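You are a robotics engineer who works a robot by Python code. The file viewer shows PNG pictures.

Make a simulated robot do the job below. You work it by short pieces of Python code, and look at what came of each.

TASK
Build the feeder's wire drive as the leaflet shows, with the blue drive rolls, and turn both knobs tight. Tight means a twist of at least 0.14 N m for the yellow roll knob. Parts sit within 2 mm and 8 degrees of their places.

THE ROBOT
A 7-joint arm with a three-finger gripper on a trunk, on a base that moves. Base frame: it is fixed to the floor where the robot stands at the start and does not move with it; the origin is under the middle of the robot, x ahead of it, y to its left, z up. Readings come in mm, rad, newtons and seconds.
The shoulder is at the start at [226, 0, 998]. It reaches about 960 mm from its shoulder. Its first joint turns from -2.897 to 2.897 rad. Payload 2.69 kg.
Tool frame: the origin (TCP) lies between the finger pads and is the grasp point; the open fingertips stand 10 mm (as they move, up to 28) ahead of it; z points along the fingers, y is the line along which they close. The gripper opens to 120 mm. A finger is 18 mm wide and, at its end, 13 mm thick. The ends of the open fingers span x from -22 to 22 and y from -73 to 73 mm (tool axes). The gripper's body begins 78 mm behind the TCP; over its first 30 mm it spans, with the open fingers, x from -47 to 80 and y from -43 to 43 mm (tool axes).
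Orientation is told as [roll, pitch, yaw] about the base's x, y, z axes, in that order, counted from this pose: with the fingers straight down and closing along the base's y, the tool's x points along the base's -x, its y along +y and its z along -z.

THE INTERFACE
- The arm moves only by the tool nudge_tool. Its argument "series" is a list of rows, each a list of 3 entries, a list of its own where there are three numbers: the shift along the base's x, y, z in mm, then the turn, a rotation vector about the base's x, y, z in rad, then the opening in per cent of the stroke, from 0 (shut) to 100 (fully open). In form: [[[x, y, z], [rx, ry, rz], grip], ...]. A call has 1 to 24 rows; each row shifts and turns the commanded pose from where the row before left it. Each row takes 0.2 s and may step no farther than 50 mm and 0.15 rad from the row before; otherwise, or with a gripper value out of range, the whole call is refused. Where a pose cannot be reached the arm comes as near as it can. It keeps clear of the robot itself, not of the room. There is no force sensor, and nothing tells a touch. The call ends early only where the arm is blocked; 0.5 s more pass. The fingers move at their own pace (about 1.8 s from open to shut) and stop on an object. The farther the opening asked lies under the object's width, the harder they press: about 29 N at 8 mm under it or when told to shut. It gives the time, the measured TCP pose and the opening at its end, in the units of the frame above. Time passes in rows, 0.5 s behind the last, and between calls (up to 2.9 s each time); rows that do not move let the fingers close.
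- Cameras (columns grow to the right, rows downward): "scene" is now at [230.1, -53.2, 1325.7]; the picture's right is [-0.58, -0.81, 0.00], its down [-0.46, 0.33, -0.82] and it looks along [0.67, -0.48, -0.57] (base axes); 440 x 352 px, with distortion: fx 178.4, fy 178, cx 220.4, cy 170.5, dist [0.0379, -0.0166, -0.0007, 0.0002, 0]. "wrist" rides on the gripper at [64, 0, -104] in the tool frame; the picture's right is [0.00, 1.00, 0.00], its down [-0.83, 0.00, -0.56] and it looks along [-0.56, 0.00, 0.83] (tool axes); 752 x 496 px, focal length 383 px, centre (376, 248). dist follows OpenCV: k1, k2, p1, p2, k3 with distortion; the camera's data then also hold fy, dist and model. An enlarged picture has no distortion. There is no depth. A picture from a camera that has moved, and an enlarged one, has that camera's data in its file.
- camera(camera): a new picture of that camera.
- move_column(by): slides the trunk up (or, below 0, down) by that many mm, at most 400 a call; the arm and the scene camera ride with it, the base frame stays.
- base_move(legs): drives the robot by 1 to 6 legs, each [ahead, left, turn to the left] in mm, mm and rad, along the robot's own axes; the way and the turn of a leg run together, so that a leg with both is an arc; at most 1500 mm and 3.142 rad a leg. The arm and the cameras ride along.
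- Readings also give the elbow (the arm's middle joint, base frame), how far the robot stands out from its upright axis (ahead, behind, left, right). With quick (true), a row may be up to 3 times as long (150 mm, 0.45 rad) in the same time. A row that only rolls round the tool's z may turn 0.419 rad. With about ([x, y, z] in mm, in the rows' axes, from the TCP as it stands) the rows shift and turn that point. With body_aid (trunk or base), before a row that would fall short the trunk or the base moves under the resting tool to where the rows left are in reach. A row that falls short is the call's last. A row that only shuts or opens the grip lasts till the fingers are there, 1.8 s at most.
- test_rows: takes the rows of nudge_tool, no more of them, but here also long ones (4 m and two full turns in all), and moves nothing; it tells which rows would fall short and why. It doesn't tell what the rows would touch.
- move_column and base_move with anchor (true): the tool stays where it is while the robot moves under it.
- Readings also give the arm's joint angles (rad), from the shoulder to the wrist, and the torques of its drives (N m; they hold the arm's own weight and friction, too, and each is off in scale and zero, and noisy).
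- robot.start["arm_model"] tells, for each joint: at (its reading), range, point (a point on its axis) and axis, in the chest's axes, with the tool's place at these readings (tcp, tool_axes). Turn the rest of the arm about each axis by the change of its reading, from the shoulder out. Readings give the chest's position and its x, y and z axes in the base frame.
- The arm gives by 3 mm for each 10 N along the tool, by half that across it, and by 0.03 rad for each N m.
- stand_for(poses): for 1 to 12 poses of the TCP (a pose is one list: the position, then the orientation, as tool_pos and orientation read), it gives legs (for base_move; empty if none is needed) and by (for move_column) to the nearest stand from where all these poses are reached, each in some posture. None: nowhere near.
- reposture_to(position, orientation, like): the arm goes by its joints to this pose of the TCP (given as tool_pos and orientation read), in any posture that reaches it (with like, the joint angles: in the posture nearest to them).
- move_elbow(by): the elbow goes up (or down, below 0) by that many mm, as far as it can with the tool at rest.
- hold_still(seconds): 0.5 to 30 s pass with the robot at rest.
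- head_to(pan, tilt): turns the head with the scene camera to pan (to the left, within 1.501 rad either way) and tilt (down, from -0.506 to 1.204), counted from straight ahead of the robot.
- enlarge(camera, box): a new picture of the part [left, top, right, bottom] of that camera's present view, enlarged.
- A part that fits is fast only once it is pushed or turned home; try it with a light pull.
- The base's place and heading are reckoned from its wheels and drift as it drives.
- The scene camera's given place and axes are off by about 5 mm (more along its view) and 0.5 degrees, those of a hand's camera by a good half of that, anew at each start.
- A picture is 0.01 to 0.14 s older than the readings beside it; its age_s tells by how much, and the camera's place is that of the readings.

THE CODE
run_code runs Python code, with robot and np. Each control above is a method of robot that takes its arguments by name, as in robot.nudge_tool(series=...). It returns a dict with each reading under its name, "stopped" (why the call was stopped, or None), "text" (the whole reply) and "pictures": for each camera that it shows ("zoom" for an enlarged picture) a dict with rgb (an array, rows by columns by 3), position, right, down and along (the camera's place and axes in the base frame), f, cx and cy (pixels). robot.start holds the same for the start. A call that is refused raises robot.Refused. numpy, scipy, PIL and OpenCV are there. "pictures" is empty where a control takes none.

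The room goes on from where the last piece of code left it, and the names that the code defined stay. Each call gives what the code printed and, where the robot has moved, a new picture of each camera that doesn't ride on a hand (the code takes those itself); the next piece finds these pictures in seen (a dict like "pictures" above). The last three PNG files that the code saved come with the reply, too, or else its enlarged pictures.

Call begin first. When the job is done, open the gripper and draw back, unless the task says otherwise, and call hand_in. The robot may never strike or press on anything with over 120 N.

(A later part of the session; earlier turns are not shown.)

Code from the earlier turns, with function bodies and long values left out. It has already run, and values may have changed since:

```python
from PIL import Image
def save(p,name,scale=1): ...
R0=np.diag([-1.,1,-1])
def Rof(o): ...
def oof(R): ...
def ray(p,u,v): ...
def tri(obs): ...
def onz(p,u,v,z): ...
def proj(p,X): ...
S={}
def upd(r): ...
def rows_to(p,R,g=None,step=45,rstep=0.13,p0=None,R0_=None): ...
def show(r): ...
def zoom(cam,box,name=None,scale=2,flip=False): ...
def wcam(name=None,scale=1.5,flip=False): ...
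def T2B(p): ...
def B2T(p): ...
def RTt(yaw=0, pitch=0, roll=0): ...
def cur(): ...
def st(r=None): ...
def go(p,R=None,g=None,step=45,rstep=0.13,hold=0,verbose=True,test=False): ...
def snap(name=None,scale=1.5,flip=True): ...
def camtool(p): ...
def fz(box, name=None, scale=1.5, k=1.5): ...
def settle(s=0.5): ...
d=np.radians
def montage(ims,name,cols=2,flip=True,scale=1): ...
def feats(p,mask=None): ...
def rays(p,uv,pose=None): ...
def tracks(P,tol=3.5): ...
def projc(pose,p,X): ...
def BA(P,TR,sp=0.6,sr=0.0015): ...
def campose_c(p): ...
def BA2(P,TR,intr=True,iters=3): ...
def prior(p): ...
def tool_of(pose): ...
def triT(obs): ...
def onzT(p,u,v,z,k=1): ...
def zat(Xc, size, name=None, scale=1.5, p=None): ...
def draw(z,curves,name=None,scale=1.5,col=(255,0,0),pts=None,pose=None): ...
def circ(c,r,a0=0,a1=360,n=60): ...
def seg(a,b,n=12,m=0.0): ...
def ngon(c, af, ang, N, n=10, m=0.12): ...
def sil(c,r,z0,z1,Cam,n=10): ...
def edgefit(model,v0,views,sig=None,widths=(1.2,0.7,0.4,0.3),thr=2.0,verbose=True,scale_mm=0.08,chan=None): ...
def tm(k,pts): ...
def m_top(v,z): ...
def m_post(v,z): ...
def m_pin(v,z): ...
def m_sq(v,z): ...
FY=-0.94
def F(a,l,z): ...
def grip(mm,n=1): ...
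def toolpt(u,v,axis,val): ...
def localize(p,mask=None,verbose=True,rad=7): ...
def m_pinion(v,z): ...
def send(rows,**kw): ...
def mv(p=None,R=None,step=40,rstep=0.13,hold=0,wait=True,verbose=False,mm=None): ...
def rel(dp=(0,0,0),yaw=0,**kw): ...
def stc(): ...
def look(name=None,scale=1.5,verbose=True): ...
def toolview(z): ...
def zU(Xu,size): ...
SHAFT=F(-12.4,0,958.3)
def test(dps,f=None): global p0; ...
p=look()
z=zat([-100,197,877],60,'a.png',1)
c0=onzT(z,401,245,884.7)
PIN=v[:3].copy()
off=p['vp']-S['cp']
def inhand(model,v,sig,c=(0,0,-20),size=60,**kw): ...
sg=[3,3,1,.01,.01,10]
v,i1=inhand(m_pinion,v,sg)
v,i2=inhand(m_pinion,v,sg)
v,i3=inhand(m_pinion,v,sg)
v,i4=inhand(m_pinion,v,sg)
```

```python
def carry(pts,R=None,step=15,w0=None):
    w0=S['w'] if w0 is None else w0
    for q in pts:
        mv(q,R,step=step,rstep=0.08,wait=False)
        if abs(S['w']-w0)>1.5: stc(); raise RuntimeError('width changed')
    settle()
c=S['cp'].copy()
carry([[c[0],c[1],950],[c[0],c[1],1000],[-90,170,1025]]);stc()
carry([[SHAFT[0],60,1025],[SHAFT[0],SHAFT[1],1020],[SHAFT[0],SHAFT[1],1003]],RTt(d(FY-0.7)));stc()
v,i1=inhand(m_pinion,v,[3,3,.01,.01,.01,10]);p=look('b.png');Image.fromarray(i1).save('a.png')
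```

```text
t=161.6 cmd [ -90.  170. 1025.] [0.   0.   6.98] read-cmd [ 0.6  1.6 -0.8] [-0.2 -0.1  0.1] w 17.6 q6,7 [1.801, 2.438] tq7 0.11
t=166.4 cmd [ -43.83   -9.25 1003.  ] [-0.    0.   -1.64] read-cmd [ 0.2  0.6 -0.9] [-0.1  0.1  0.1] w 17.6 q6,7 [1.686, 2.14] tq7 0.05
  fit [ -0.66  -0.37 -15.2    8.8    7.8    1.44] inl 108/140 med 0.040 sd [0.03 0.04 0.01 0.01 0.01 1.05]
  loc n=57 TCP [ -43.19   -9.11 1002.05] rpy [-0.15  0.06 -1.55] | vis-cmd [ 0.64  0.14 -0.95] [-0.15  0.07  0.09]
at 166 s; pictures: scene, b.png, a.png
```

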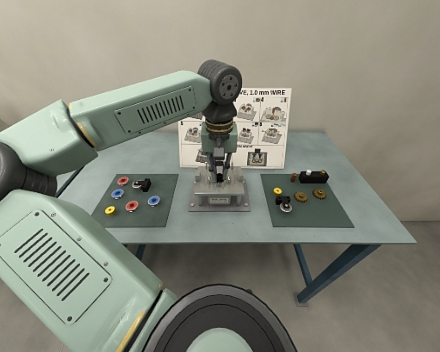

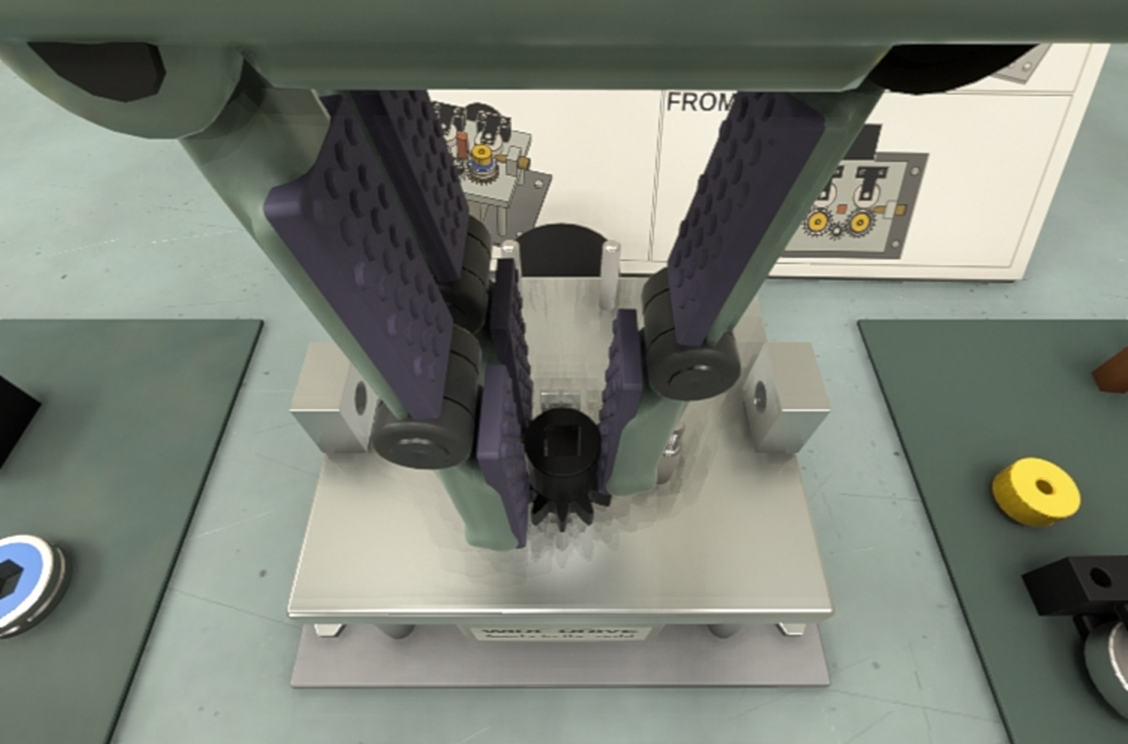

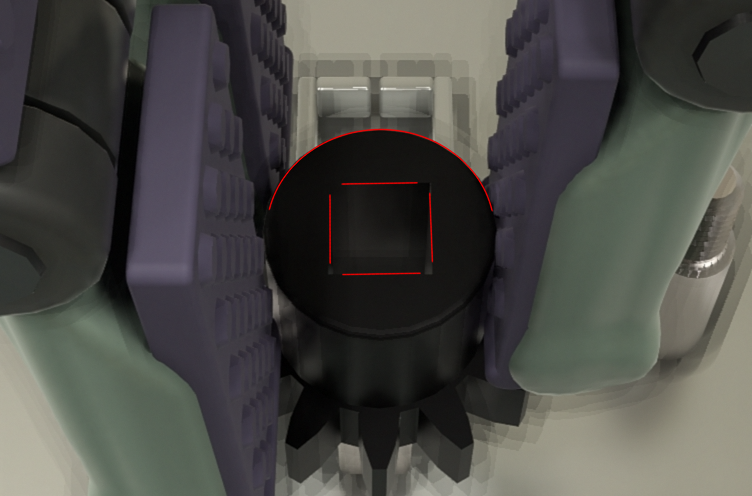

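```python
def held(p,Xu): return p['vp']+p['vR']@R0@np.array(Xu,float)
def yawof(p): return np.degrees(oof(p['vR']))[2]
def servo(Xu,tgt,yaw=None,tol=0.25,n=8,ztol=0.8,gain=0.8):
    for i in range(n):
        p=look(verbose=False);e=np.array(tgt)-held(p,Xu);ey=0 if yaw is None else (yaw-yawof(p)+180)%360-180
        print('   servo',i,'err',e.round(2),'yaw err %.2f'%ey,'n',p['loc'])
        if np.abs(e[:2]).max()<tol and abs(e[2])<ztol and abs(ey)<0.4: break
        if i==n-1: break
        rel(e*(gain if np.abs(e).max()<1.5 else 1),yaw=ey if abs(ey)>0.25 else 0,step=3)
    return p
def descend(Xu,tgt,zend,dz=1.5,lag=1.6,corr=0.5,cb=None):
    p=look(verbose=False);o0=(p['vp']-S['cp'])[2]
    while True:
        x=held(p,Xu);e=np.array(tgt[:2])-x[:2];lg=(p['vp']-S['cp'])[2]-o0
        print('   z %.2f'%x[2],'exy',e.round(2),'lag %.2f'%lg,'rpy',np.degrees(oof(p['vR'])).round(2),'w',S['w'],'n',p['loc'],cb(p) if cb else '')
        if lg>lag: print('   resistance'); return False
        if x[2]-lg<=zend+0.15: return True
        rel([*(np.clip(e*corr,-.4,.4) if np.abs(e).max()>0.2 else (0,0)),-min(dz,max(0.4,x[2]-lg-zend))],step=1);p=look(verbose=False)
XU=[-0.66,-0.37,-37.2]
servo(XU,[SHAFT[0],SHAFT[1],960],FY-0.9)
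ok=descend(XU,SHAFT,952)
v2,i1=inhand(m_pinion,v,[3,3,3,.01,.01,10]);Image.fromarray(i1).save('a.png')
```

```text
servo 0 err [ 0.09  0.31 -4.86] yaw err -0.29 n 54
   servo 1 err [ 0.08  0.18 -0.76] yaw err 0.24 n 48
   z 960.78 exy [0.1  0.19] lag 0.00 rpy [-0.1   0.11 -2.08] w 17.6 n 50 
   z 959.59 exy [0.15 0.3 ] lag 0.31 rpy [-0.07  0.11 -2.05] w 17.6 n 50 
   z 957.16 exy [0.13 0.42] lag -0.62 rpy [-0.05  0.11 -2.02] w 17.6 n 41 
   z 955.84 exy [-0.84 -0.81] lag -0.44 rpy [-0.1   0.05 -2.06] w 17.6 n 37 
   z 954.76 exy [0.05 0.41] lag -0.02 rpy [-0.04  0.03 -2.02] w 17.6 n 36 
   z 953.33 exy [-0.12 -0.31] lag 0.05 rpy [-0.15  0.1  -2.05] w 17.6 n 39 
   z 951.42 exy [-0.06 -0.29] lag -0.58 rpy [-0.1   0.04 -2.04] w 17.6 n 38 
  fit [ -1.08  -0.33 -14.37   8.8    7.8    0.64] inl 135/140 med 0.047 sd [0.25 0.03 0.44 0.01 0.01 0.91]
at 174 s; pictures: scene, a.png
```

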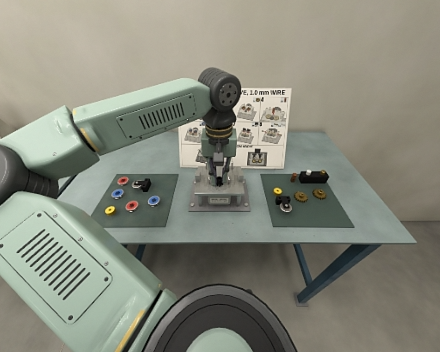

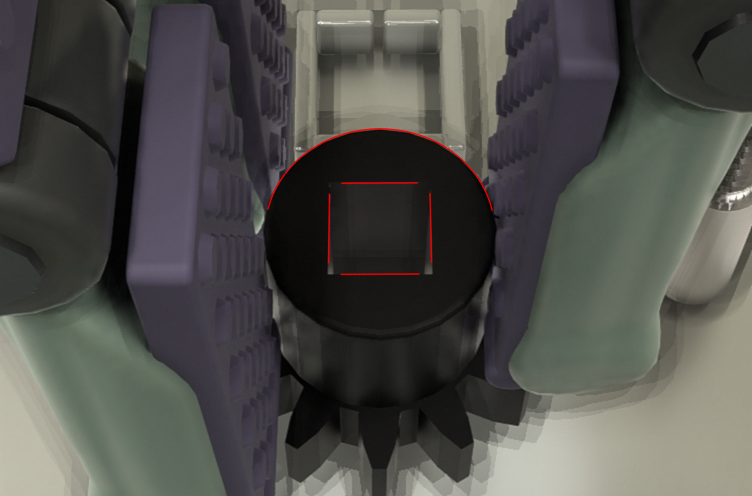

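```python
ok=descend(XU,SHAFT,937,dz=2,lag=2.2)
v2,i1=inhand(m_pinion,v,[3,3,3,.01,.01,10]);Image.fromarray(i1).save('a.png')
```

```text
z 951.43 exy [-0.06 -0.28] lag 0.00 rpy [-0.1   0.04 -2.04] w 17.6 n 37 
   z 949.15 exy [-0.21 -0.26] lag -0.28 rpy [-0.1   0.1  -2.04] w 17.6 n 40 
   z 947.89 exy [ 0.02 -0.23] lag 0.46 rpy [-0.1  -0.06 -2.02] w 17.6 n 41 
   z 945.11 exy [ 0.08 -0.26] lag -0.32 rpy [-0.1   0.03 -2.05] w 17.6 n 44 
   z 943.32 exy [ 0.13 -0.18] lag -0.11 rpy [-0.05  0.05 -2.04] w 17.3 n 37 
   z 940.74 exy [ 0.04 -0.14] lag -0.69 rpy [-0.04  0.08 -2.03] w 17.3 n 35 
   z 939.68 exy [-0.06 -0.19] lag 0.25 rpy [-0.05  0.13 -2.05] w 17.3 n 33 
   z 939.24 exy [-0.16 -0.24] lag 1.82 rpy [-0.09  0.05 -2.04] w 17.3 n 29 
   z 939.00 exy [ 0.17 -0.22] lag 2.00 rpy [-0.07 -0.11 -2.04] w 17.3 n 36 
  fit [ -0.42  -0.15 -14.48   8.8    7.8    1.27] inl 136/140 med 0.041 sd [0.25 0.03 0.45 0.01 0.01 0.89]
at 183 s; pictures: scene, a.png
```

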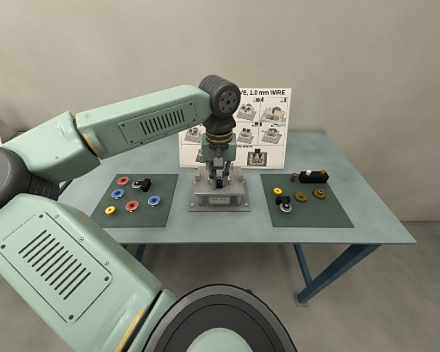

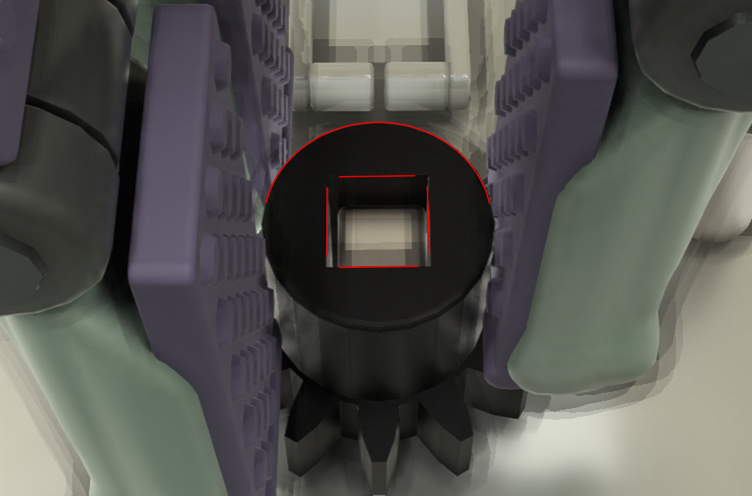

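```python
rel([0,0,1.8],step=1);grip(22.5);settle();stc()
rel([0,0,35],step=8,wait=False);grip(70);mv([-55,-9,1010],RTt(d(FY)));p=look()
z=zat(SHAFT-[0,0,8],70);vp_=edgefit(m_pinion,[SHAFT[0],SHAFT[1],962.3,8.8,7.8,FY],[z],sig=[.3,1,3,.01,.01,10],thr=1)
draw(z,m_pinion(vp_,z)+[circ([*vp_[:2],948.3],14.1),circ([*vp_[:2],940.3],14.1)],'a.png',1.5)
```

```text
t=185.5 cmd [-44.2   -9.56 976.74] [-0.    0.   -1.93] read-cmd [-0.5  1.2 -0.1] [-0.1 -0.1 -0.2] w 22.4 q6,7 [1.653, 2.135] tq7 0.03
  loc n=58 TCP [ -54.11   -7.87 1009.43] rpy [-0.03  0.04 -1.02] | vis-cmd [ 0.89  1.13 -0.57] [-0.03  0.04 -0.08]
  fit [-43.81  -8.89 961.91   8.8    7.8   -1.05] inl 133/140 med 0.035 sd [0.2  0.03 0.41 0.01 0.01 0.93]
at 189 s; pictures: scene, a.png
```

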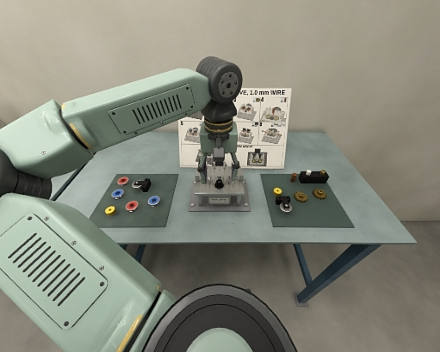

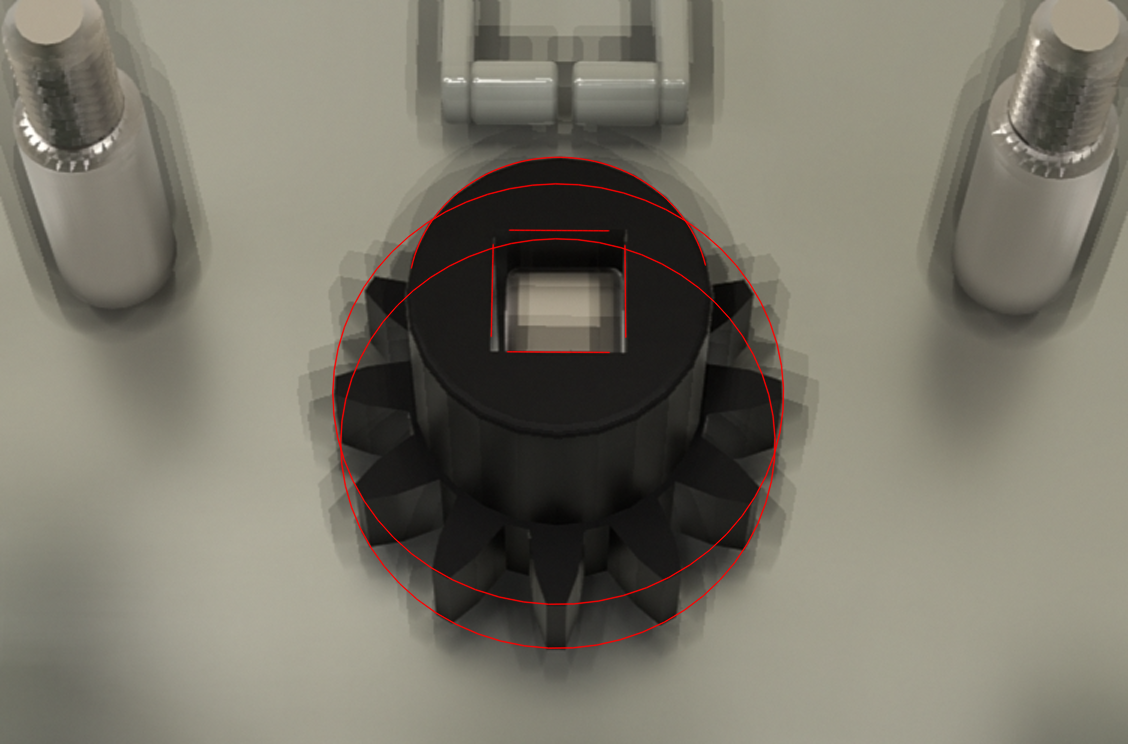

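```python
mv([-50,-60,1030],wait=False);mv([-35,-286,1010],wait=False);grip(90)
GV={1:[],2:[]};CV=[]
for P,y in [([-20,-286,960],0),([-45,-286,950],0),([-10,-355,960],0),([-35,-355,950],0)]:
    mv(P,RTt(d(y+FY)));p=look()
    k=1 if P[1]>-300 else 2
    GV[k].append(zat([[-33.7,-286.5,874],[-22,-355.2,874]][k-1],80))
montage([z['rgb'] for z in GV[1]+GV[2]],'a.png')
```

```text
loc n=2 TCP [ -20.87 -284.95  960.31] rpy [-0.06  0.09 -1.02] | vis-cmd [-0.87  1.05  0.31] [-0.05  0.09 -0.08]
  loc n=3 TCP [ -46.45 -284.88  949.03] rpy [ 0.    0.01 -1.05] | vis-cmd [-1.45  1.12 -0.97] [ 0.    0.01 -0.11]
  loc n=5 TCP [  -9.63 -353.06  958.1 ] rpy [-0.03 -0.   -1.13] | vis-cmd [ 0.37  1.94 -1.9 ] [-0.03 -0.   -0.19]
  loc n=3 TCP [ -35.58 -353.46  950.67] rpy [-0.02 -0.   -1.11] | vis-cmd [-0.58  1.54  0.67] [-0.02 -0.   -0.17]
at 197 s; pictures: scene, a.png
```

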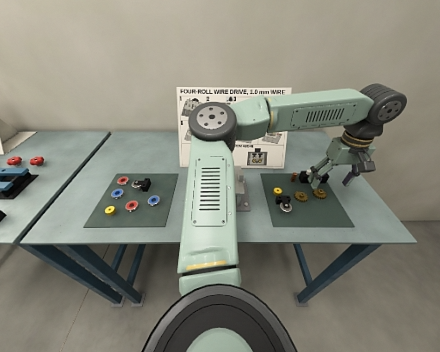

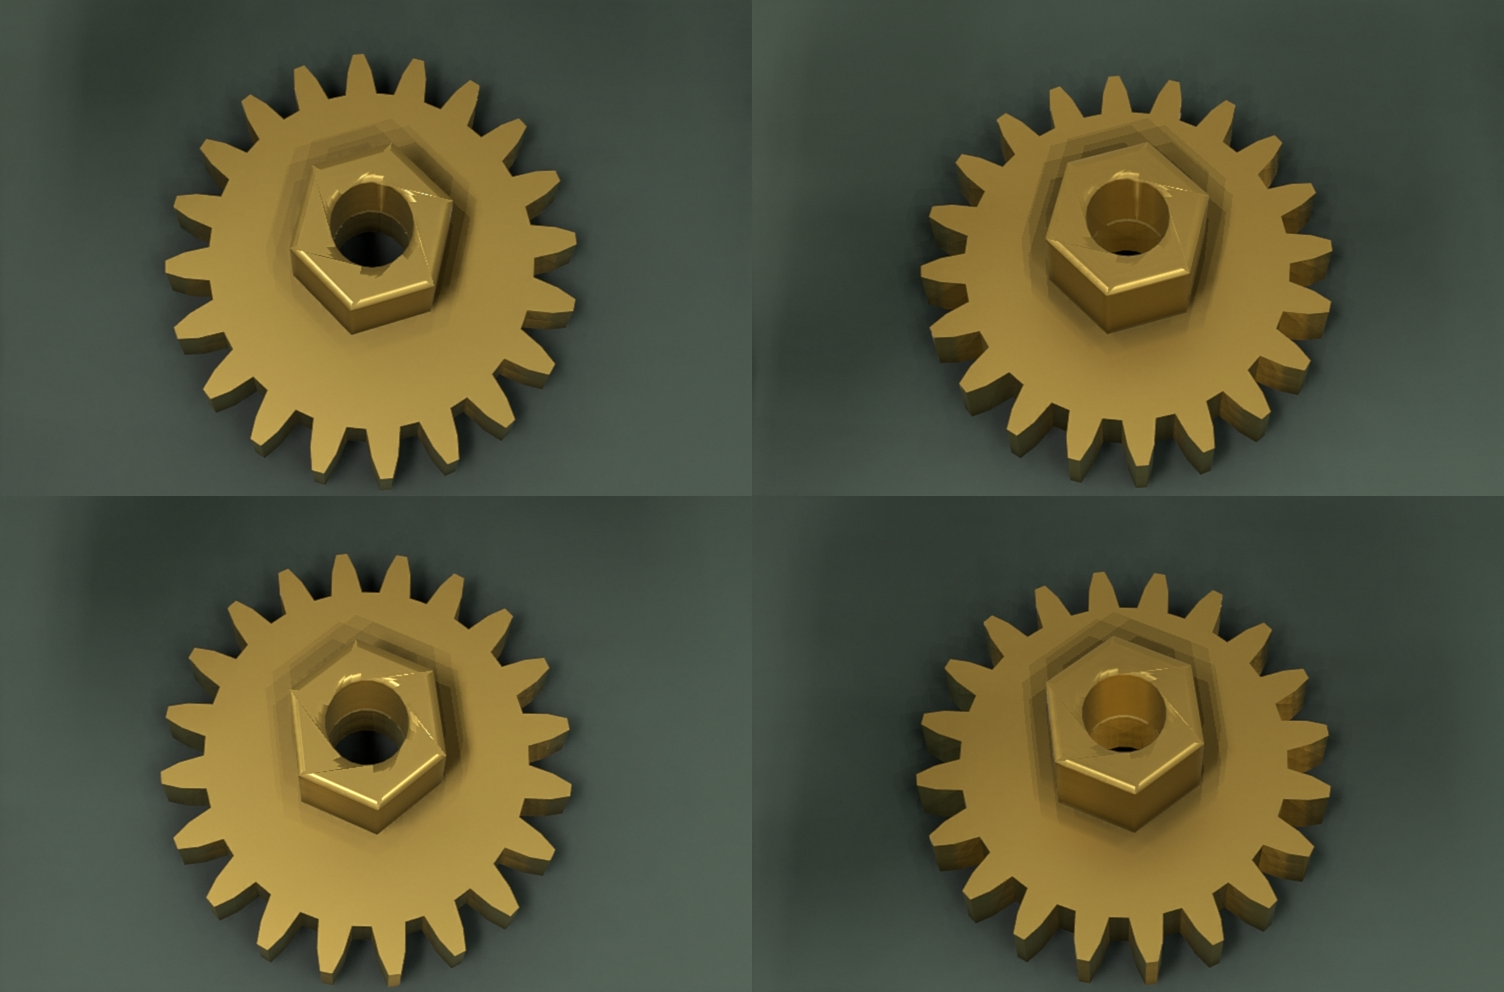

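```python
def inv(a): return np.tan(a)-a
def toothang(r,N,b):
    rp=N*1.0;rb=rp*np.cos(d(20));return np.pi/2/N-b/2/rp+inv(d(20))-inv(np.arccos(np.minimum(1,rb/r)))
def teeth(c,ang,N=20,b=0.4,rt=22,which=None):
    out=[];r=np.linspace(N-1.2,rt-0.3,4);ps=toothang(r,N,b)
    for k in range(N):
        a=d(ang)+2*np.pi*k/N
        if which is not None and not which((np.degrees(a)+180)%360-180): continue
        for s in(1,-1): out.append(np.c_[c[0]+r*np.cos(a+s*ps),c[1]+r*np.sin(a+s*ps),np.full(4,c[2])])
        t=a+np.array([-.5,0,.5])*toothang(rt,N,b);out.append(np.c_[c[0]+rt*np.cos(t),c[1]+rt*np.sin(t),np.full(3,c[2])])
    return out
def m_gear(v,z,which=None):
    top=[v[0],v[1],v[2]+v[7]]
    return teeth(v[:3],v[3],20,v[8],v[9],which)+[circ(top,v[6])]+[c for c in ngon(v[:3],v[5],v[4],6) if (c[5]-z['pose'][0])[:2]@(c[5]-v[:3])[:2]<-20]
GF={}
ims=[]
for k,views,cs,tt,hx in [(1,GV[1],[(372,224),(1128-752,216)],[(358,54),(1115-752,76)],-15),(2,GV[2],[(367,722-496),(1124-752,713-496)],[(341,554-496),(1099-752,572-496)],6)]:
    for z,c,t in zip(views,cs,tt):
        c0=onzT(z,*c,882.7);t0=onzT(z,*t,870.7)-c0
        v=edgefit(m_gear,[c0[0],c0[1],870.7,np.degrees(np.arctan2(t0[1],t0[0])),hx+30,15,4.3,12,0.4,22],[z],sig=[3,3,.01,5,10,1,1,2,1,1],thr=1,widths=(0.8,0.5,0.3,0.2))
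        ims.append(draw(z,m_gear(v,z)+ngon([v[0],v[1],v[2]+v[7]],v[5],v[4],6),None,1));GF.setdefault(k,[]).append(v)
montage(ims,'a.png',flip=False)
```

```text
fit [ -33.31 -286.05  870.7     3.16   15.06   15.1     4.29   11.19    0.32   22.25] inl 261/300 med 0.025 sd [0.02 0.02 0.01 0.06 1.17 0.09 0.03 0.16 0.04 0.03]
  fit [ -33.52 -286.44  870.7     3.12   15.3    15.07    4.29   11.06    0.35   22.21] inl 276/310 med 0.024 sd [0.02 0.02 0.01 0.06 1.02 0.08 0.03 0.11 0.04 0.03]
  fit [ -21.81 -354.2   870.7     6.54   36.55   15.08    4.29   11.09    0.35   22.19] inl 267/300 med 0.026 sd [0.02 0.02 0.01 0.06 1.16 0.09 0.03 0.16 0.04 0.03]
  fit [ -21.85 -354.77  870.7     6.55   36.39   15.15    4.32   11.14    0.27   22.36] inl 266/310 med 0.034 sd [0.02 0.02 0.01 0.06 1.16 0.09 0.03 0.11 0.04 0.03]
at 197 s; pictures: a.png
```

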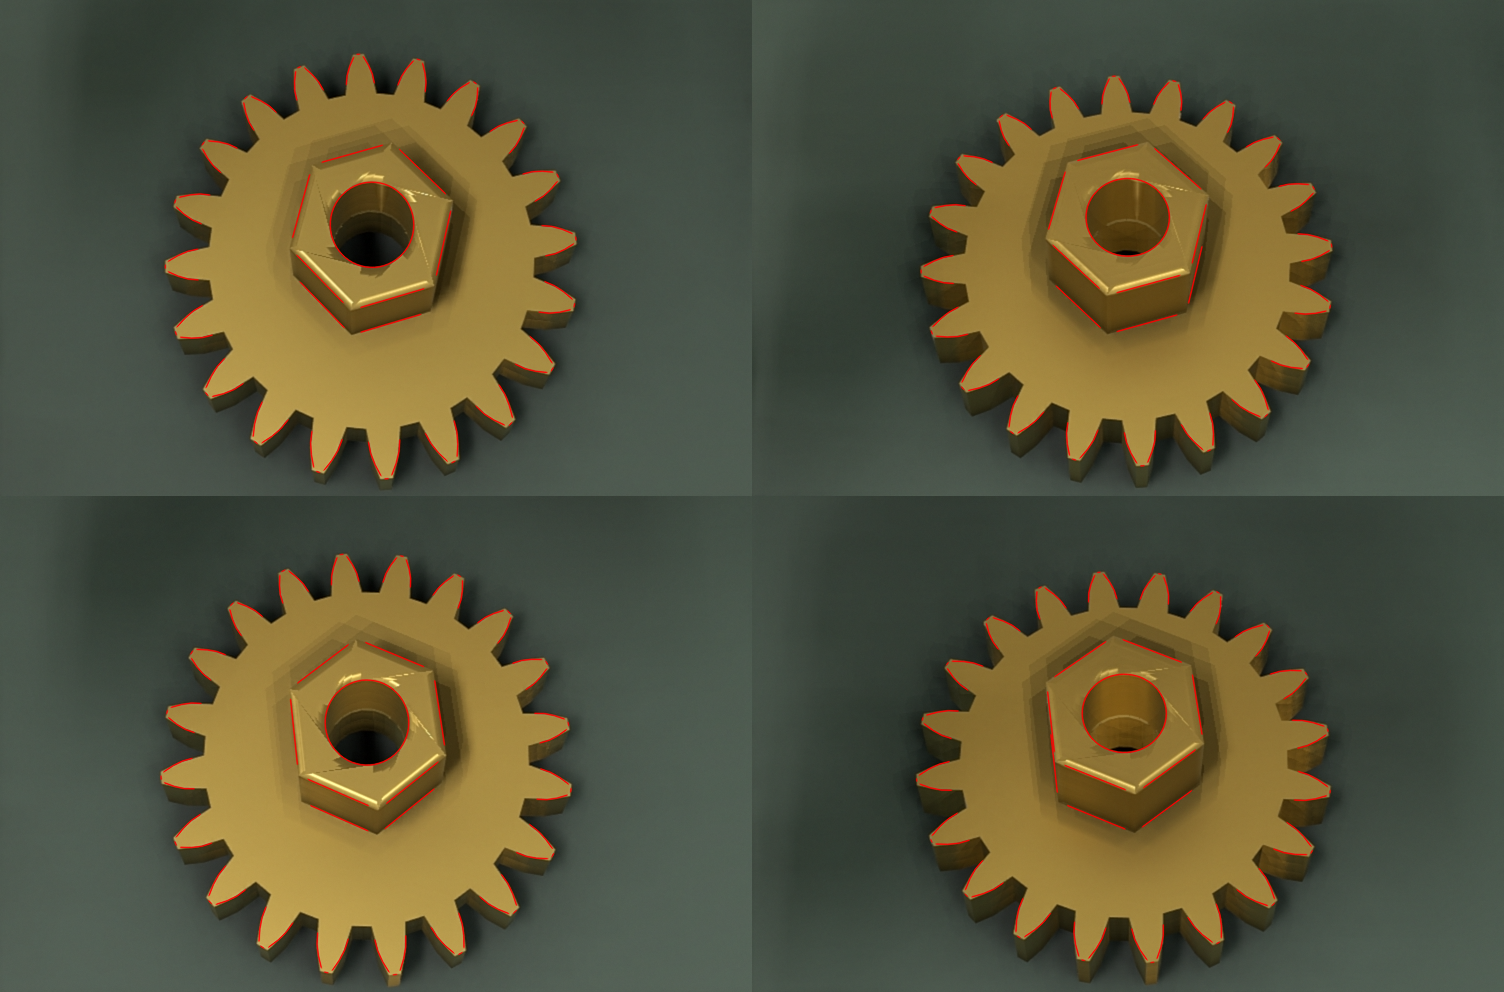

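```python
GD=[15.08,4.29,11.1,0.33,22.22]
def m_gearH(v,z):   # in-hand model: only what the fingers leave in sight
    top=[v[0],v[1],v[2]+GD[2]]
    return teeth(v[:3],v[3],20,GD[3],GD[4],lambda a:(abs(a)>155) or (-160<a<-120) or abs(a)<12)+[circ(top,GD[1])]
def m_gearA(v,z):
    top=[v[0],v[1],v[2]+GD[2]]
    return teeth(v[:3],v[3],20,GD[3],GD[4])+[circ(top,GD[1])]
G1=np.array([-33.4,-286.25,870.7])
mv([-35,-290,960],RTt(d(-14.9)),wait=False,mm=28);mv([G1[0]+0.8,G1[1]-1,915],step=15,verbose=True)
p=look();z=zat(G1,85);v=edgefit(m_gearH,[*G1,3.15],[z],sig=[3,3,1,5],thr=1,widths=(1.2,0.8,0.5,0.3))
i1=draw(z,m_gearH(v,z),None,1)
e=v[:3]-held(p,[0,-0.3,-27.9]);print(e)
rel(e,step=6,verbose=True)
v,i2=inhand(m_gearH,[0,-0.3,-27.9,0],[3,3,2,5],c=(0,0,-26),size=80)
montage([i1,i2],'a.png',flip=False)
```

```text
t=200.4 cmd [ -32.6  -287.25  915.  ] [ -0.    0.  -14.9] read-cmd [ 1.   1.4 -1.3] [-0.3  0.1  0.3] w 28.5 q6,7 [1.611, 1.881] tq7 0.03
  loc n=0 TCP [ -31.34 -286.51  913.64] rpy [ -0.31   0.12 -14.77] | vis-cmd [ 1.26  0.74 -1.36] [-0.26  0.2   0.13]
  fit [ -32.88 -286.72  870.26    3.13] inl 113/126 med 0.023 sd [0.11 0.05 0.27 0.12]
[ -1.363   0.208 -15.482]
t=201.7 cmd [ -33.96 -287.04  899.52] [ -0.    0.  -14.9] read-cmd [-0.6  0.5  1.1] [-0.2  0.1  0.3] w 28.5 q6,7 [1.59, 1.871] tq7 0.01
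  fit [  0.63   0.25 -28.73  -0.19] inl 117/126 med 0.025 sd [0.12 0.03 0.26 0.12]
at 202 s; pictures: scene, a.png
```

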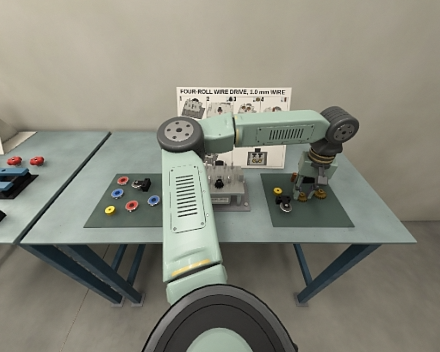

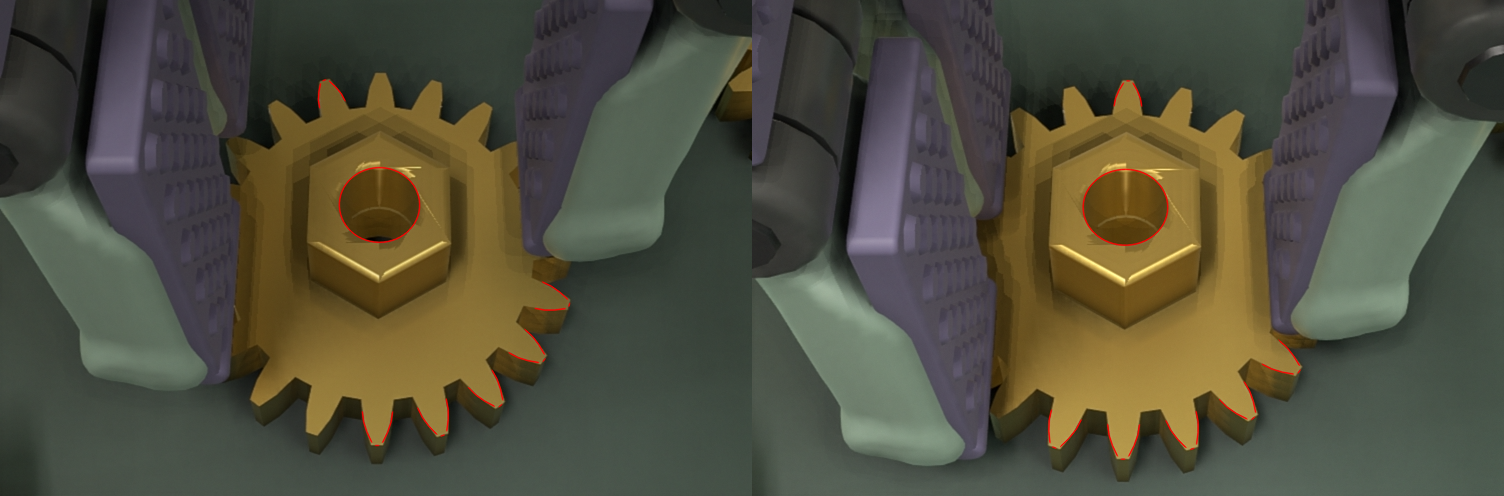

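```python
def relU(du,**kw): return rel(S['cR']@R0@np.array(du,float),**kw)
relU([0.5,0.2,-0.8])
sg=[3,3,2,5];kw=dict(c=(0,0,-26),size=80)
v,i1=inhand(m_gearH,v,sg,**kw)
grip(11);settle();stc();grip(7);settle();stc()
v,i2=inhand(m_gearH,v,sg,**kw)
rel([0,0,5],step=1.5,verbose=True);v,i3=inhand(m_gearH,v,sg,**kw)
settle(3);rel([0,0,5],step=5,verbose=True);v,i4=inhand(m_gearH,v,sg,**kw)
montage([i1,i2,i3,i4],'a.png',flip=False)
```

```text
fit [  0.62   0.24 -28.71  -0.18] inl 113/126 med 0.025 sd [0.12 0.03 0.27 0.12]
t=204.0 cmd [ -33.43 -286.98  898.72] [ -0.    0.  -14.9] read-cmd [0.2 0.8 1.5] [0.1 0.  0.2] w 15.1 q6,7 [1.593, 1.871] tq7 -0.03
t=205.1 cmd [ -33.43 -286.98  898.72] [ -0.    0.  -14.9] read-cmd [0.1 0.5 1.6] [0.2 0.  0.2] w 15.1 q6,7 [1.593, 1.871] tq7 0.04
  fit [ -0.3   -0.51 -28.02   0.4 ] inl 111/126 med 0.028 sd [0.12 0.03 0.26 0.12]
t=206.7 cmd [ -33.43 -286.98  903.72] [ -0.    0.  -14.9] read-cmd [-0.1  0.5 -1.7] [0.1 0.  0.2] w 15.1 q6,7 [1.597, 1.871] tq7 0.05
  fit [ -0.3   -0.52 -28.03   0.42] inl 111/126 med 0.032 sd [0.12 0.03 0.26 0.12]
t=210.8 cmd [ -33.43 -286.98  908.72] [ -0.    0.  -14.9] read-cmd [-0.5 -0.3 -1.8] [0.2 0.  0.2] w 15.1 q6,7 [1.602, 1.873] tq7 0.02
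  fit [ -0.29  -0.52 -28.03   0.46] inl 111/126 med 0.032 sd [0.12 0.03 0.26 0.12]
at 211 s; pictures: scene, a.png
```

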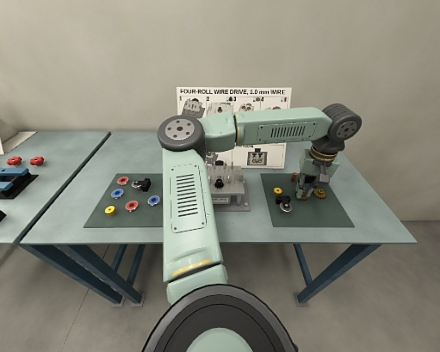

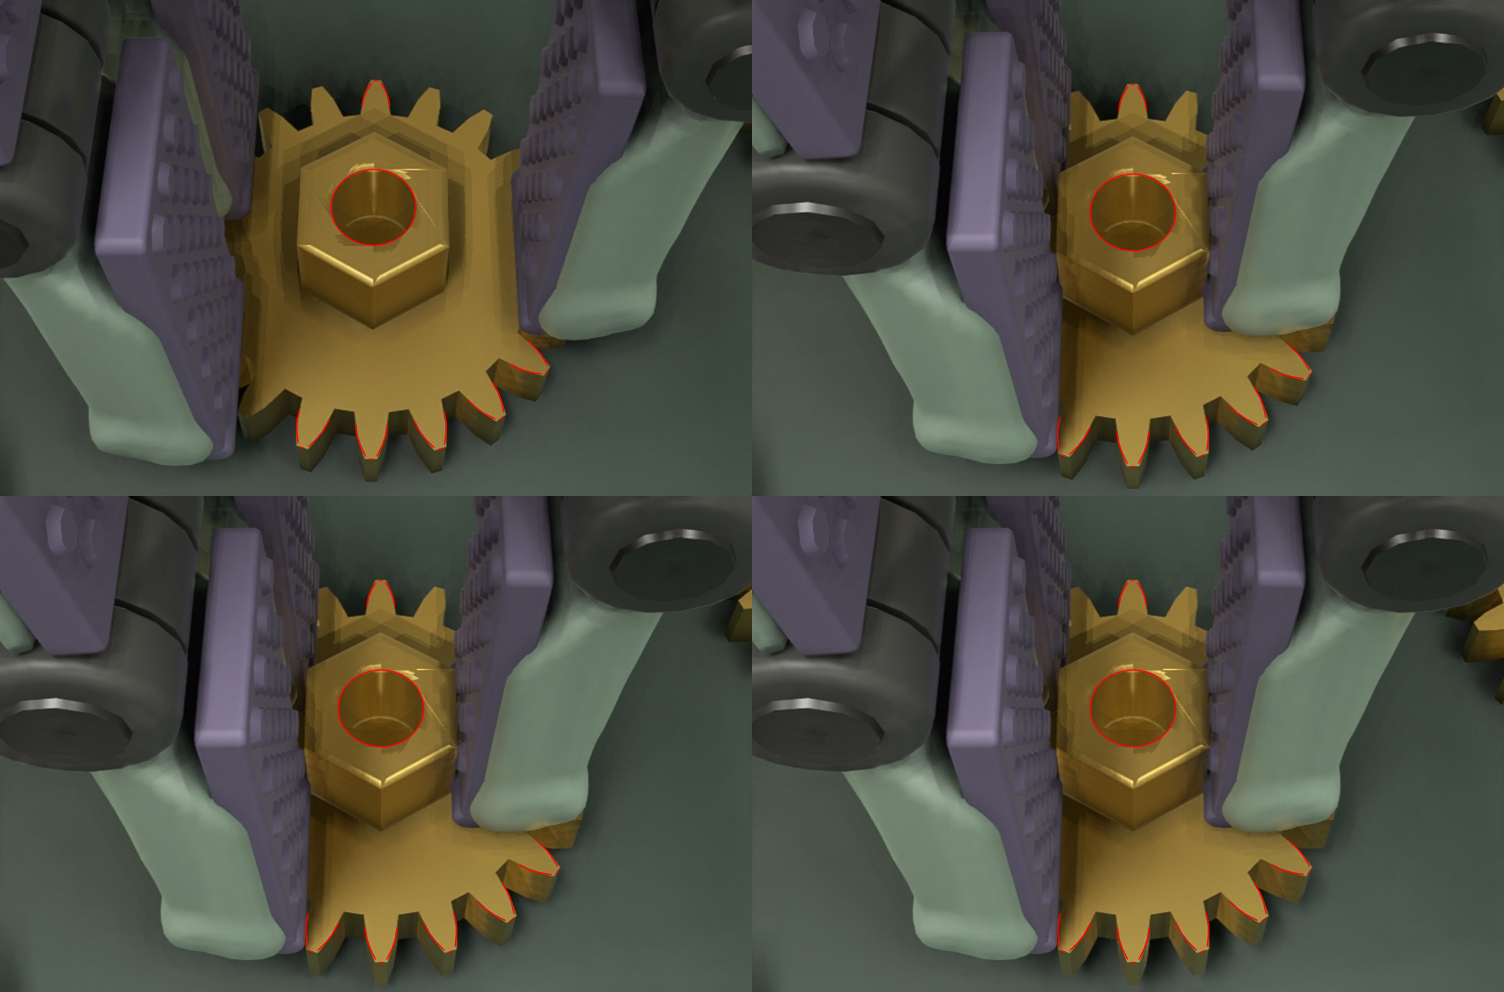

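```python
POSTL=np.array([-30.94,20.6,972.1]);POSTR=np.array([-31.92,-39.5,972.1])
c=S['cp'].copy()
carry([[c[0],c[1],960],[c[0],-250,1025]])
carry([[POSTL[0],-100,1025],[POSTL[0],POSTL[1],1025],[POSTL[0],POSTL[1],1015]],RTt(d(25.75)));stc()
v,i1=inhand(m_gearH,v,sg,**kw)
XU=[v[0],v[1],v[2]-8];yw=26.2-v[3]
servo(XU,[POSTL[0],POSTL[1],974.5],yw,tol=0.4)
look('b.png')
ok=descend(XU,POSTL,963,dz=3)
servo(XU,[POSTL[0],POSTL[1],963],yw,tol=0.25,n=5)
ok=ok and descend(XU,POSTL,951,dz=2)
v,i2=inhand(m_gearH,v,sg,**kw)
montage([i1,i2],'a.png',flip=False)
```

```text
t=220.1 cmd [ -30.94   20.6  1015.  ] [ 0.    0.   25.75] read-cmd [ 1.9  0.7 -1. ] [-0.1  0.2  0.4] w 15.1 q6,7 [1.81, 1.707] tq7 0.04
  fit [ -0.21  -0.52 -28.22   0.58] inl 117/126 med 0.038 sd [0.12 0.03 0.27 0.14]
   servo 0 err [-0.42  0.3  -3.1 ] yaw err -0.42 n 48
   servo 1 err [-0.4   0.39 -0.04] yaw err 0.07 n 47
  loc n=45 TCP [ -30.47   20.8  1010.77] rpy [ 0.01  0.14 25.55] | vis-cmd [ 0.88 -0.09 -1.13] [-0.05  0.14  0.23]
   z 974.54 exy [-0.41  0.4 ] lag 0.00 rpy [ 0.01  0.15 25.56] w 15.1 n 43 
   z 972.56 exy [-0.3  -0.94] lag 1.03 rpy [-0.01  0.16 25.54] w 15.1 n 45 
   z 967.79 exy [ 0.19 -0.69] lag -0.74 rpy [-0.01  0.08 25.57] w 15.1 n 37 
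   z 964.86 exy [-0.57  0.01] lag -0.68 rpy [-0.03  0.17 25.51] w 15.1 n 37 
   z 963.42 exy [0.34 0.17] lag 0.42 rpy [ 0.02  0.17 25.57] w 15.1 n 43 
   servo 0 err [ 0.36  0.2  -0.43] yaw err 0.05 n 44
   servo 1 err [ 0.24  0.17 -0.05] yaw err 0.06 n 42
   z 963.04 exy [0.24 0.17] lag 0.00 rpy [ 0.01  0.17 25.56] w 15.1 n 44 
   z 960.47 exy [-0.78  0.02] lag -0.57 rpy [-0.03  0.16 25.53] w 15.1 n 36 
   z 958.56 exy [ 0.13 -0.96] lag -0.48 rpy [-0.1   0.13 25.51] w 15.1 n 38 
   z 956.68 exy [-0.21  0.01] lag -0.35 rpy [-0.01  0.13 25.55] w 15.1 n 45 
   z 953.99 exy [-0.29  0.  ] lag -1.05 rpy [-0.    0.19 25.54] w 15.1 n 38 
   z 952.35 exy [-0.54 -0.67] lag -0.69 rpy [-0.09  0.24 25.51] w 15.1 n 37 
   z 950.22 exy [-0.39  0.02] lag -0.81 rpy [-0.01  0.09 25.53] w 15.1 n 38 
  fit [ -0.19  -0.51 -28.29   0.71] inl 111/126 med 0.050 sd [0.13 0.03 0.28 0.13]
at 236 s; pictures: scene, b.png, a.png
```

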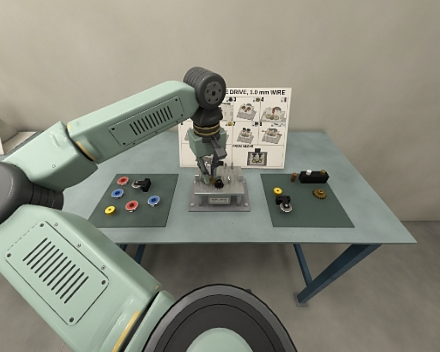

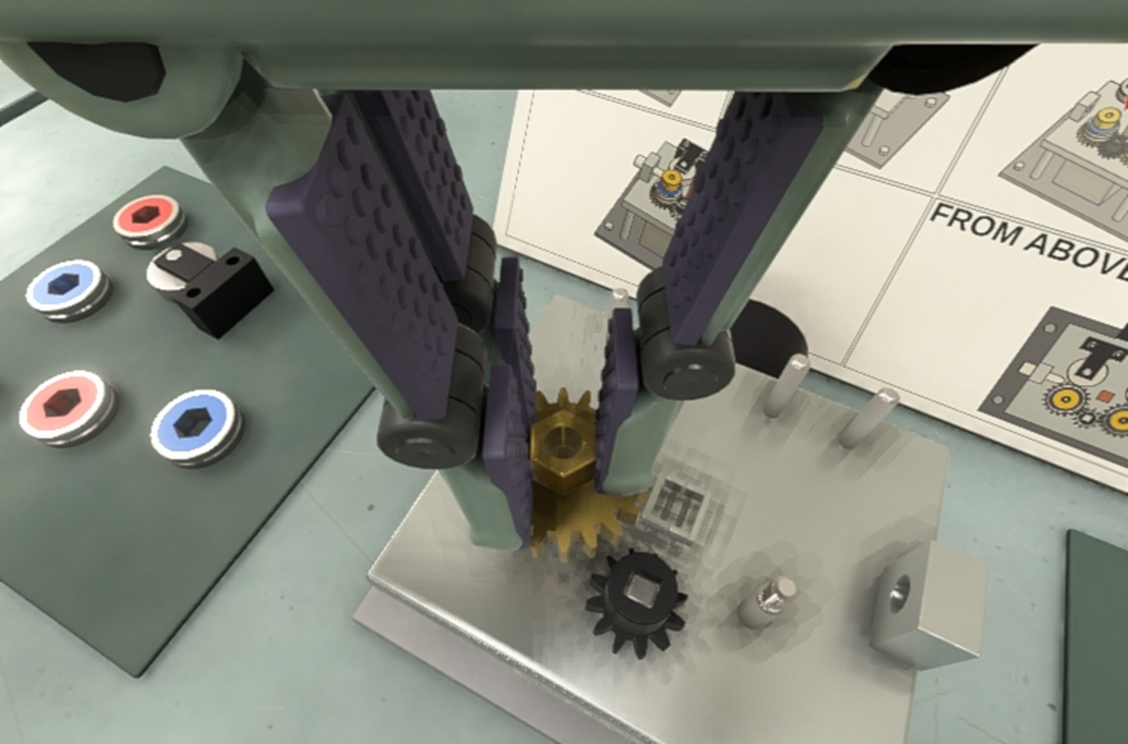

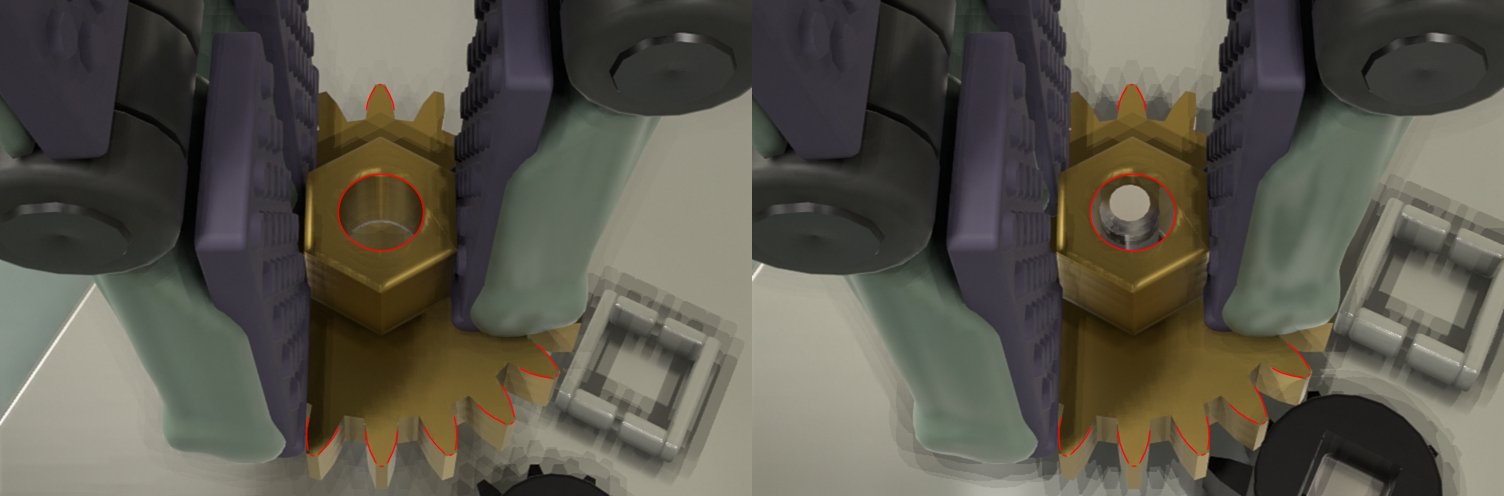

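```python
ok=descend(XU,POSTL,937.5,dz=1.5,lag=2.2,corr=0.3)
v,i2=inhand(m_gearH,v,sg,**kw)
zat(F(-8,14,946),60,'a.png',1.3)
```

```text
z 950.22 exy [-0.39  0.02] lag 0.00 rpy [-0.01  0.09 25.53] w 15.1 n 38 
   z 948.41 exy [-0.3  -0.01] lag -0.31 rpy [-0.02  0.15 25.53] w 15.1 n 37 
   z 947.04 exy [-0.24 -0.2 ] lag -0.18 rpy [-0.07  0.13 25.49] w 15.1 n 29 
   z 945.21 exy [-0.21 -0.11] lag -0.51 rpy [ 0.   -0.07 25.6 ] w 15.1 n 30 
   z 944.00 exy [-0.16 -0.15] lag -0.22 rpy [-0.07 -0.04 25.58] w 15.1 n 26 
   z 942.66 exy [-0.25 -0.1 ] lag -0.06 rpy [ 0.01 -0.08 25.59] w 15.1 n 25 
   z 940.08 exy [-0.15 -0.19] lag -1.14 rpy [-0.09 -0.01 25.56] w 15.1 n 28 
   z 939.25 exy [-0.14 -0.21] lag -0.46 rpy [-0.11 -0.03 25.55] w 15.1 n 23 
   z 939.29 exy [-0.13 -0.08] lag 1.07 rpy [-0.02 -0.06 25.59] w 15.1 n 22 
   z 939.36 exy [-0.16 -0.12] lag 1.86 rpy [-0.   -0.06 25.58] w 15.1 n 24 
  fit [ -0.18  -0.51 -28.29   0.79] inl 107/126 med 0.043 sd [0.13 0.03 0.29 0.13]
at 246 s; pictures: scene, a.png
```

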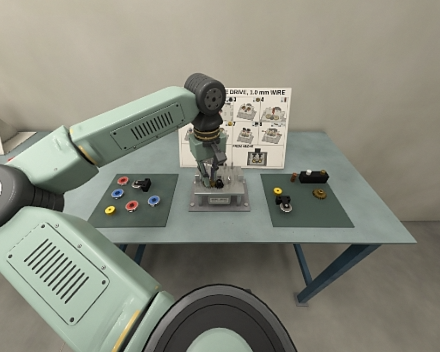

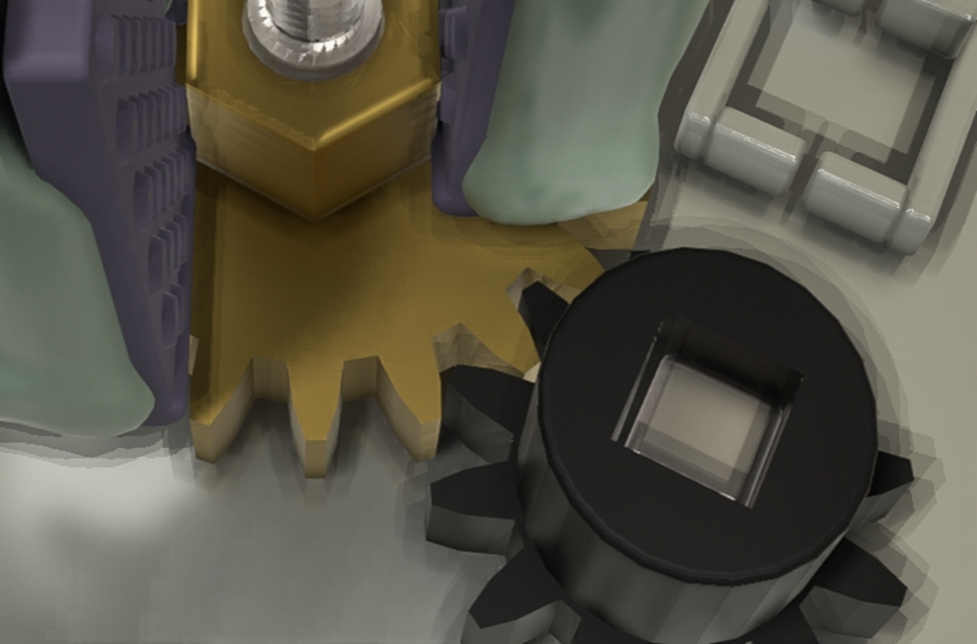

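```python
rel([0,0,2],step=1);grip(20);settle()
rel([0,0,40],step=8,wait=False);grip(120)
LV=[]
for P,y,rl in [([-30,15,1015],60,0),([-30,30,1015],90,0),([-25,-40,1015],-35,0)]:
    mv([P[0],P[1],1030],RTt(d(y),0,d(rl)),wait=False);mv(P);p=look()
    LV.append((p,zat(F(18.5,69 if P[1]>0 else -69,955),70)))
montage([x['rgb'] for l_ in LV for x in l_],'a.png')
```

```text
loc n=19 TCP [ -28.01   15.5  1013.04] rpy [ 0.14  0.05 60.06] | vis-cmd [ 1.99  0.5  -1.96] [0.02 0.15 0.06]
  loc n=21 TCP [ -28.66   31.45 1011.17] rpy [ 0.06  0.03 89.95] | vis-cmd [ 1.34  1.45 -3.83] [-0.03  0.06 -0.05]
  loc n=59 TCP [ -22.48  -38.62 1013.25] rpy [  0.02   0.18 -34.87] | vis-cmd [ 2.52  1.38 -1.75] [0.12 0.13 0.13]
at 262 s; pictures: scene, a.png
```

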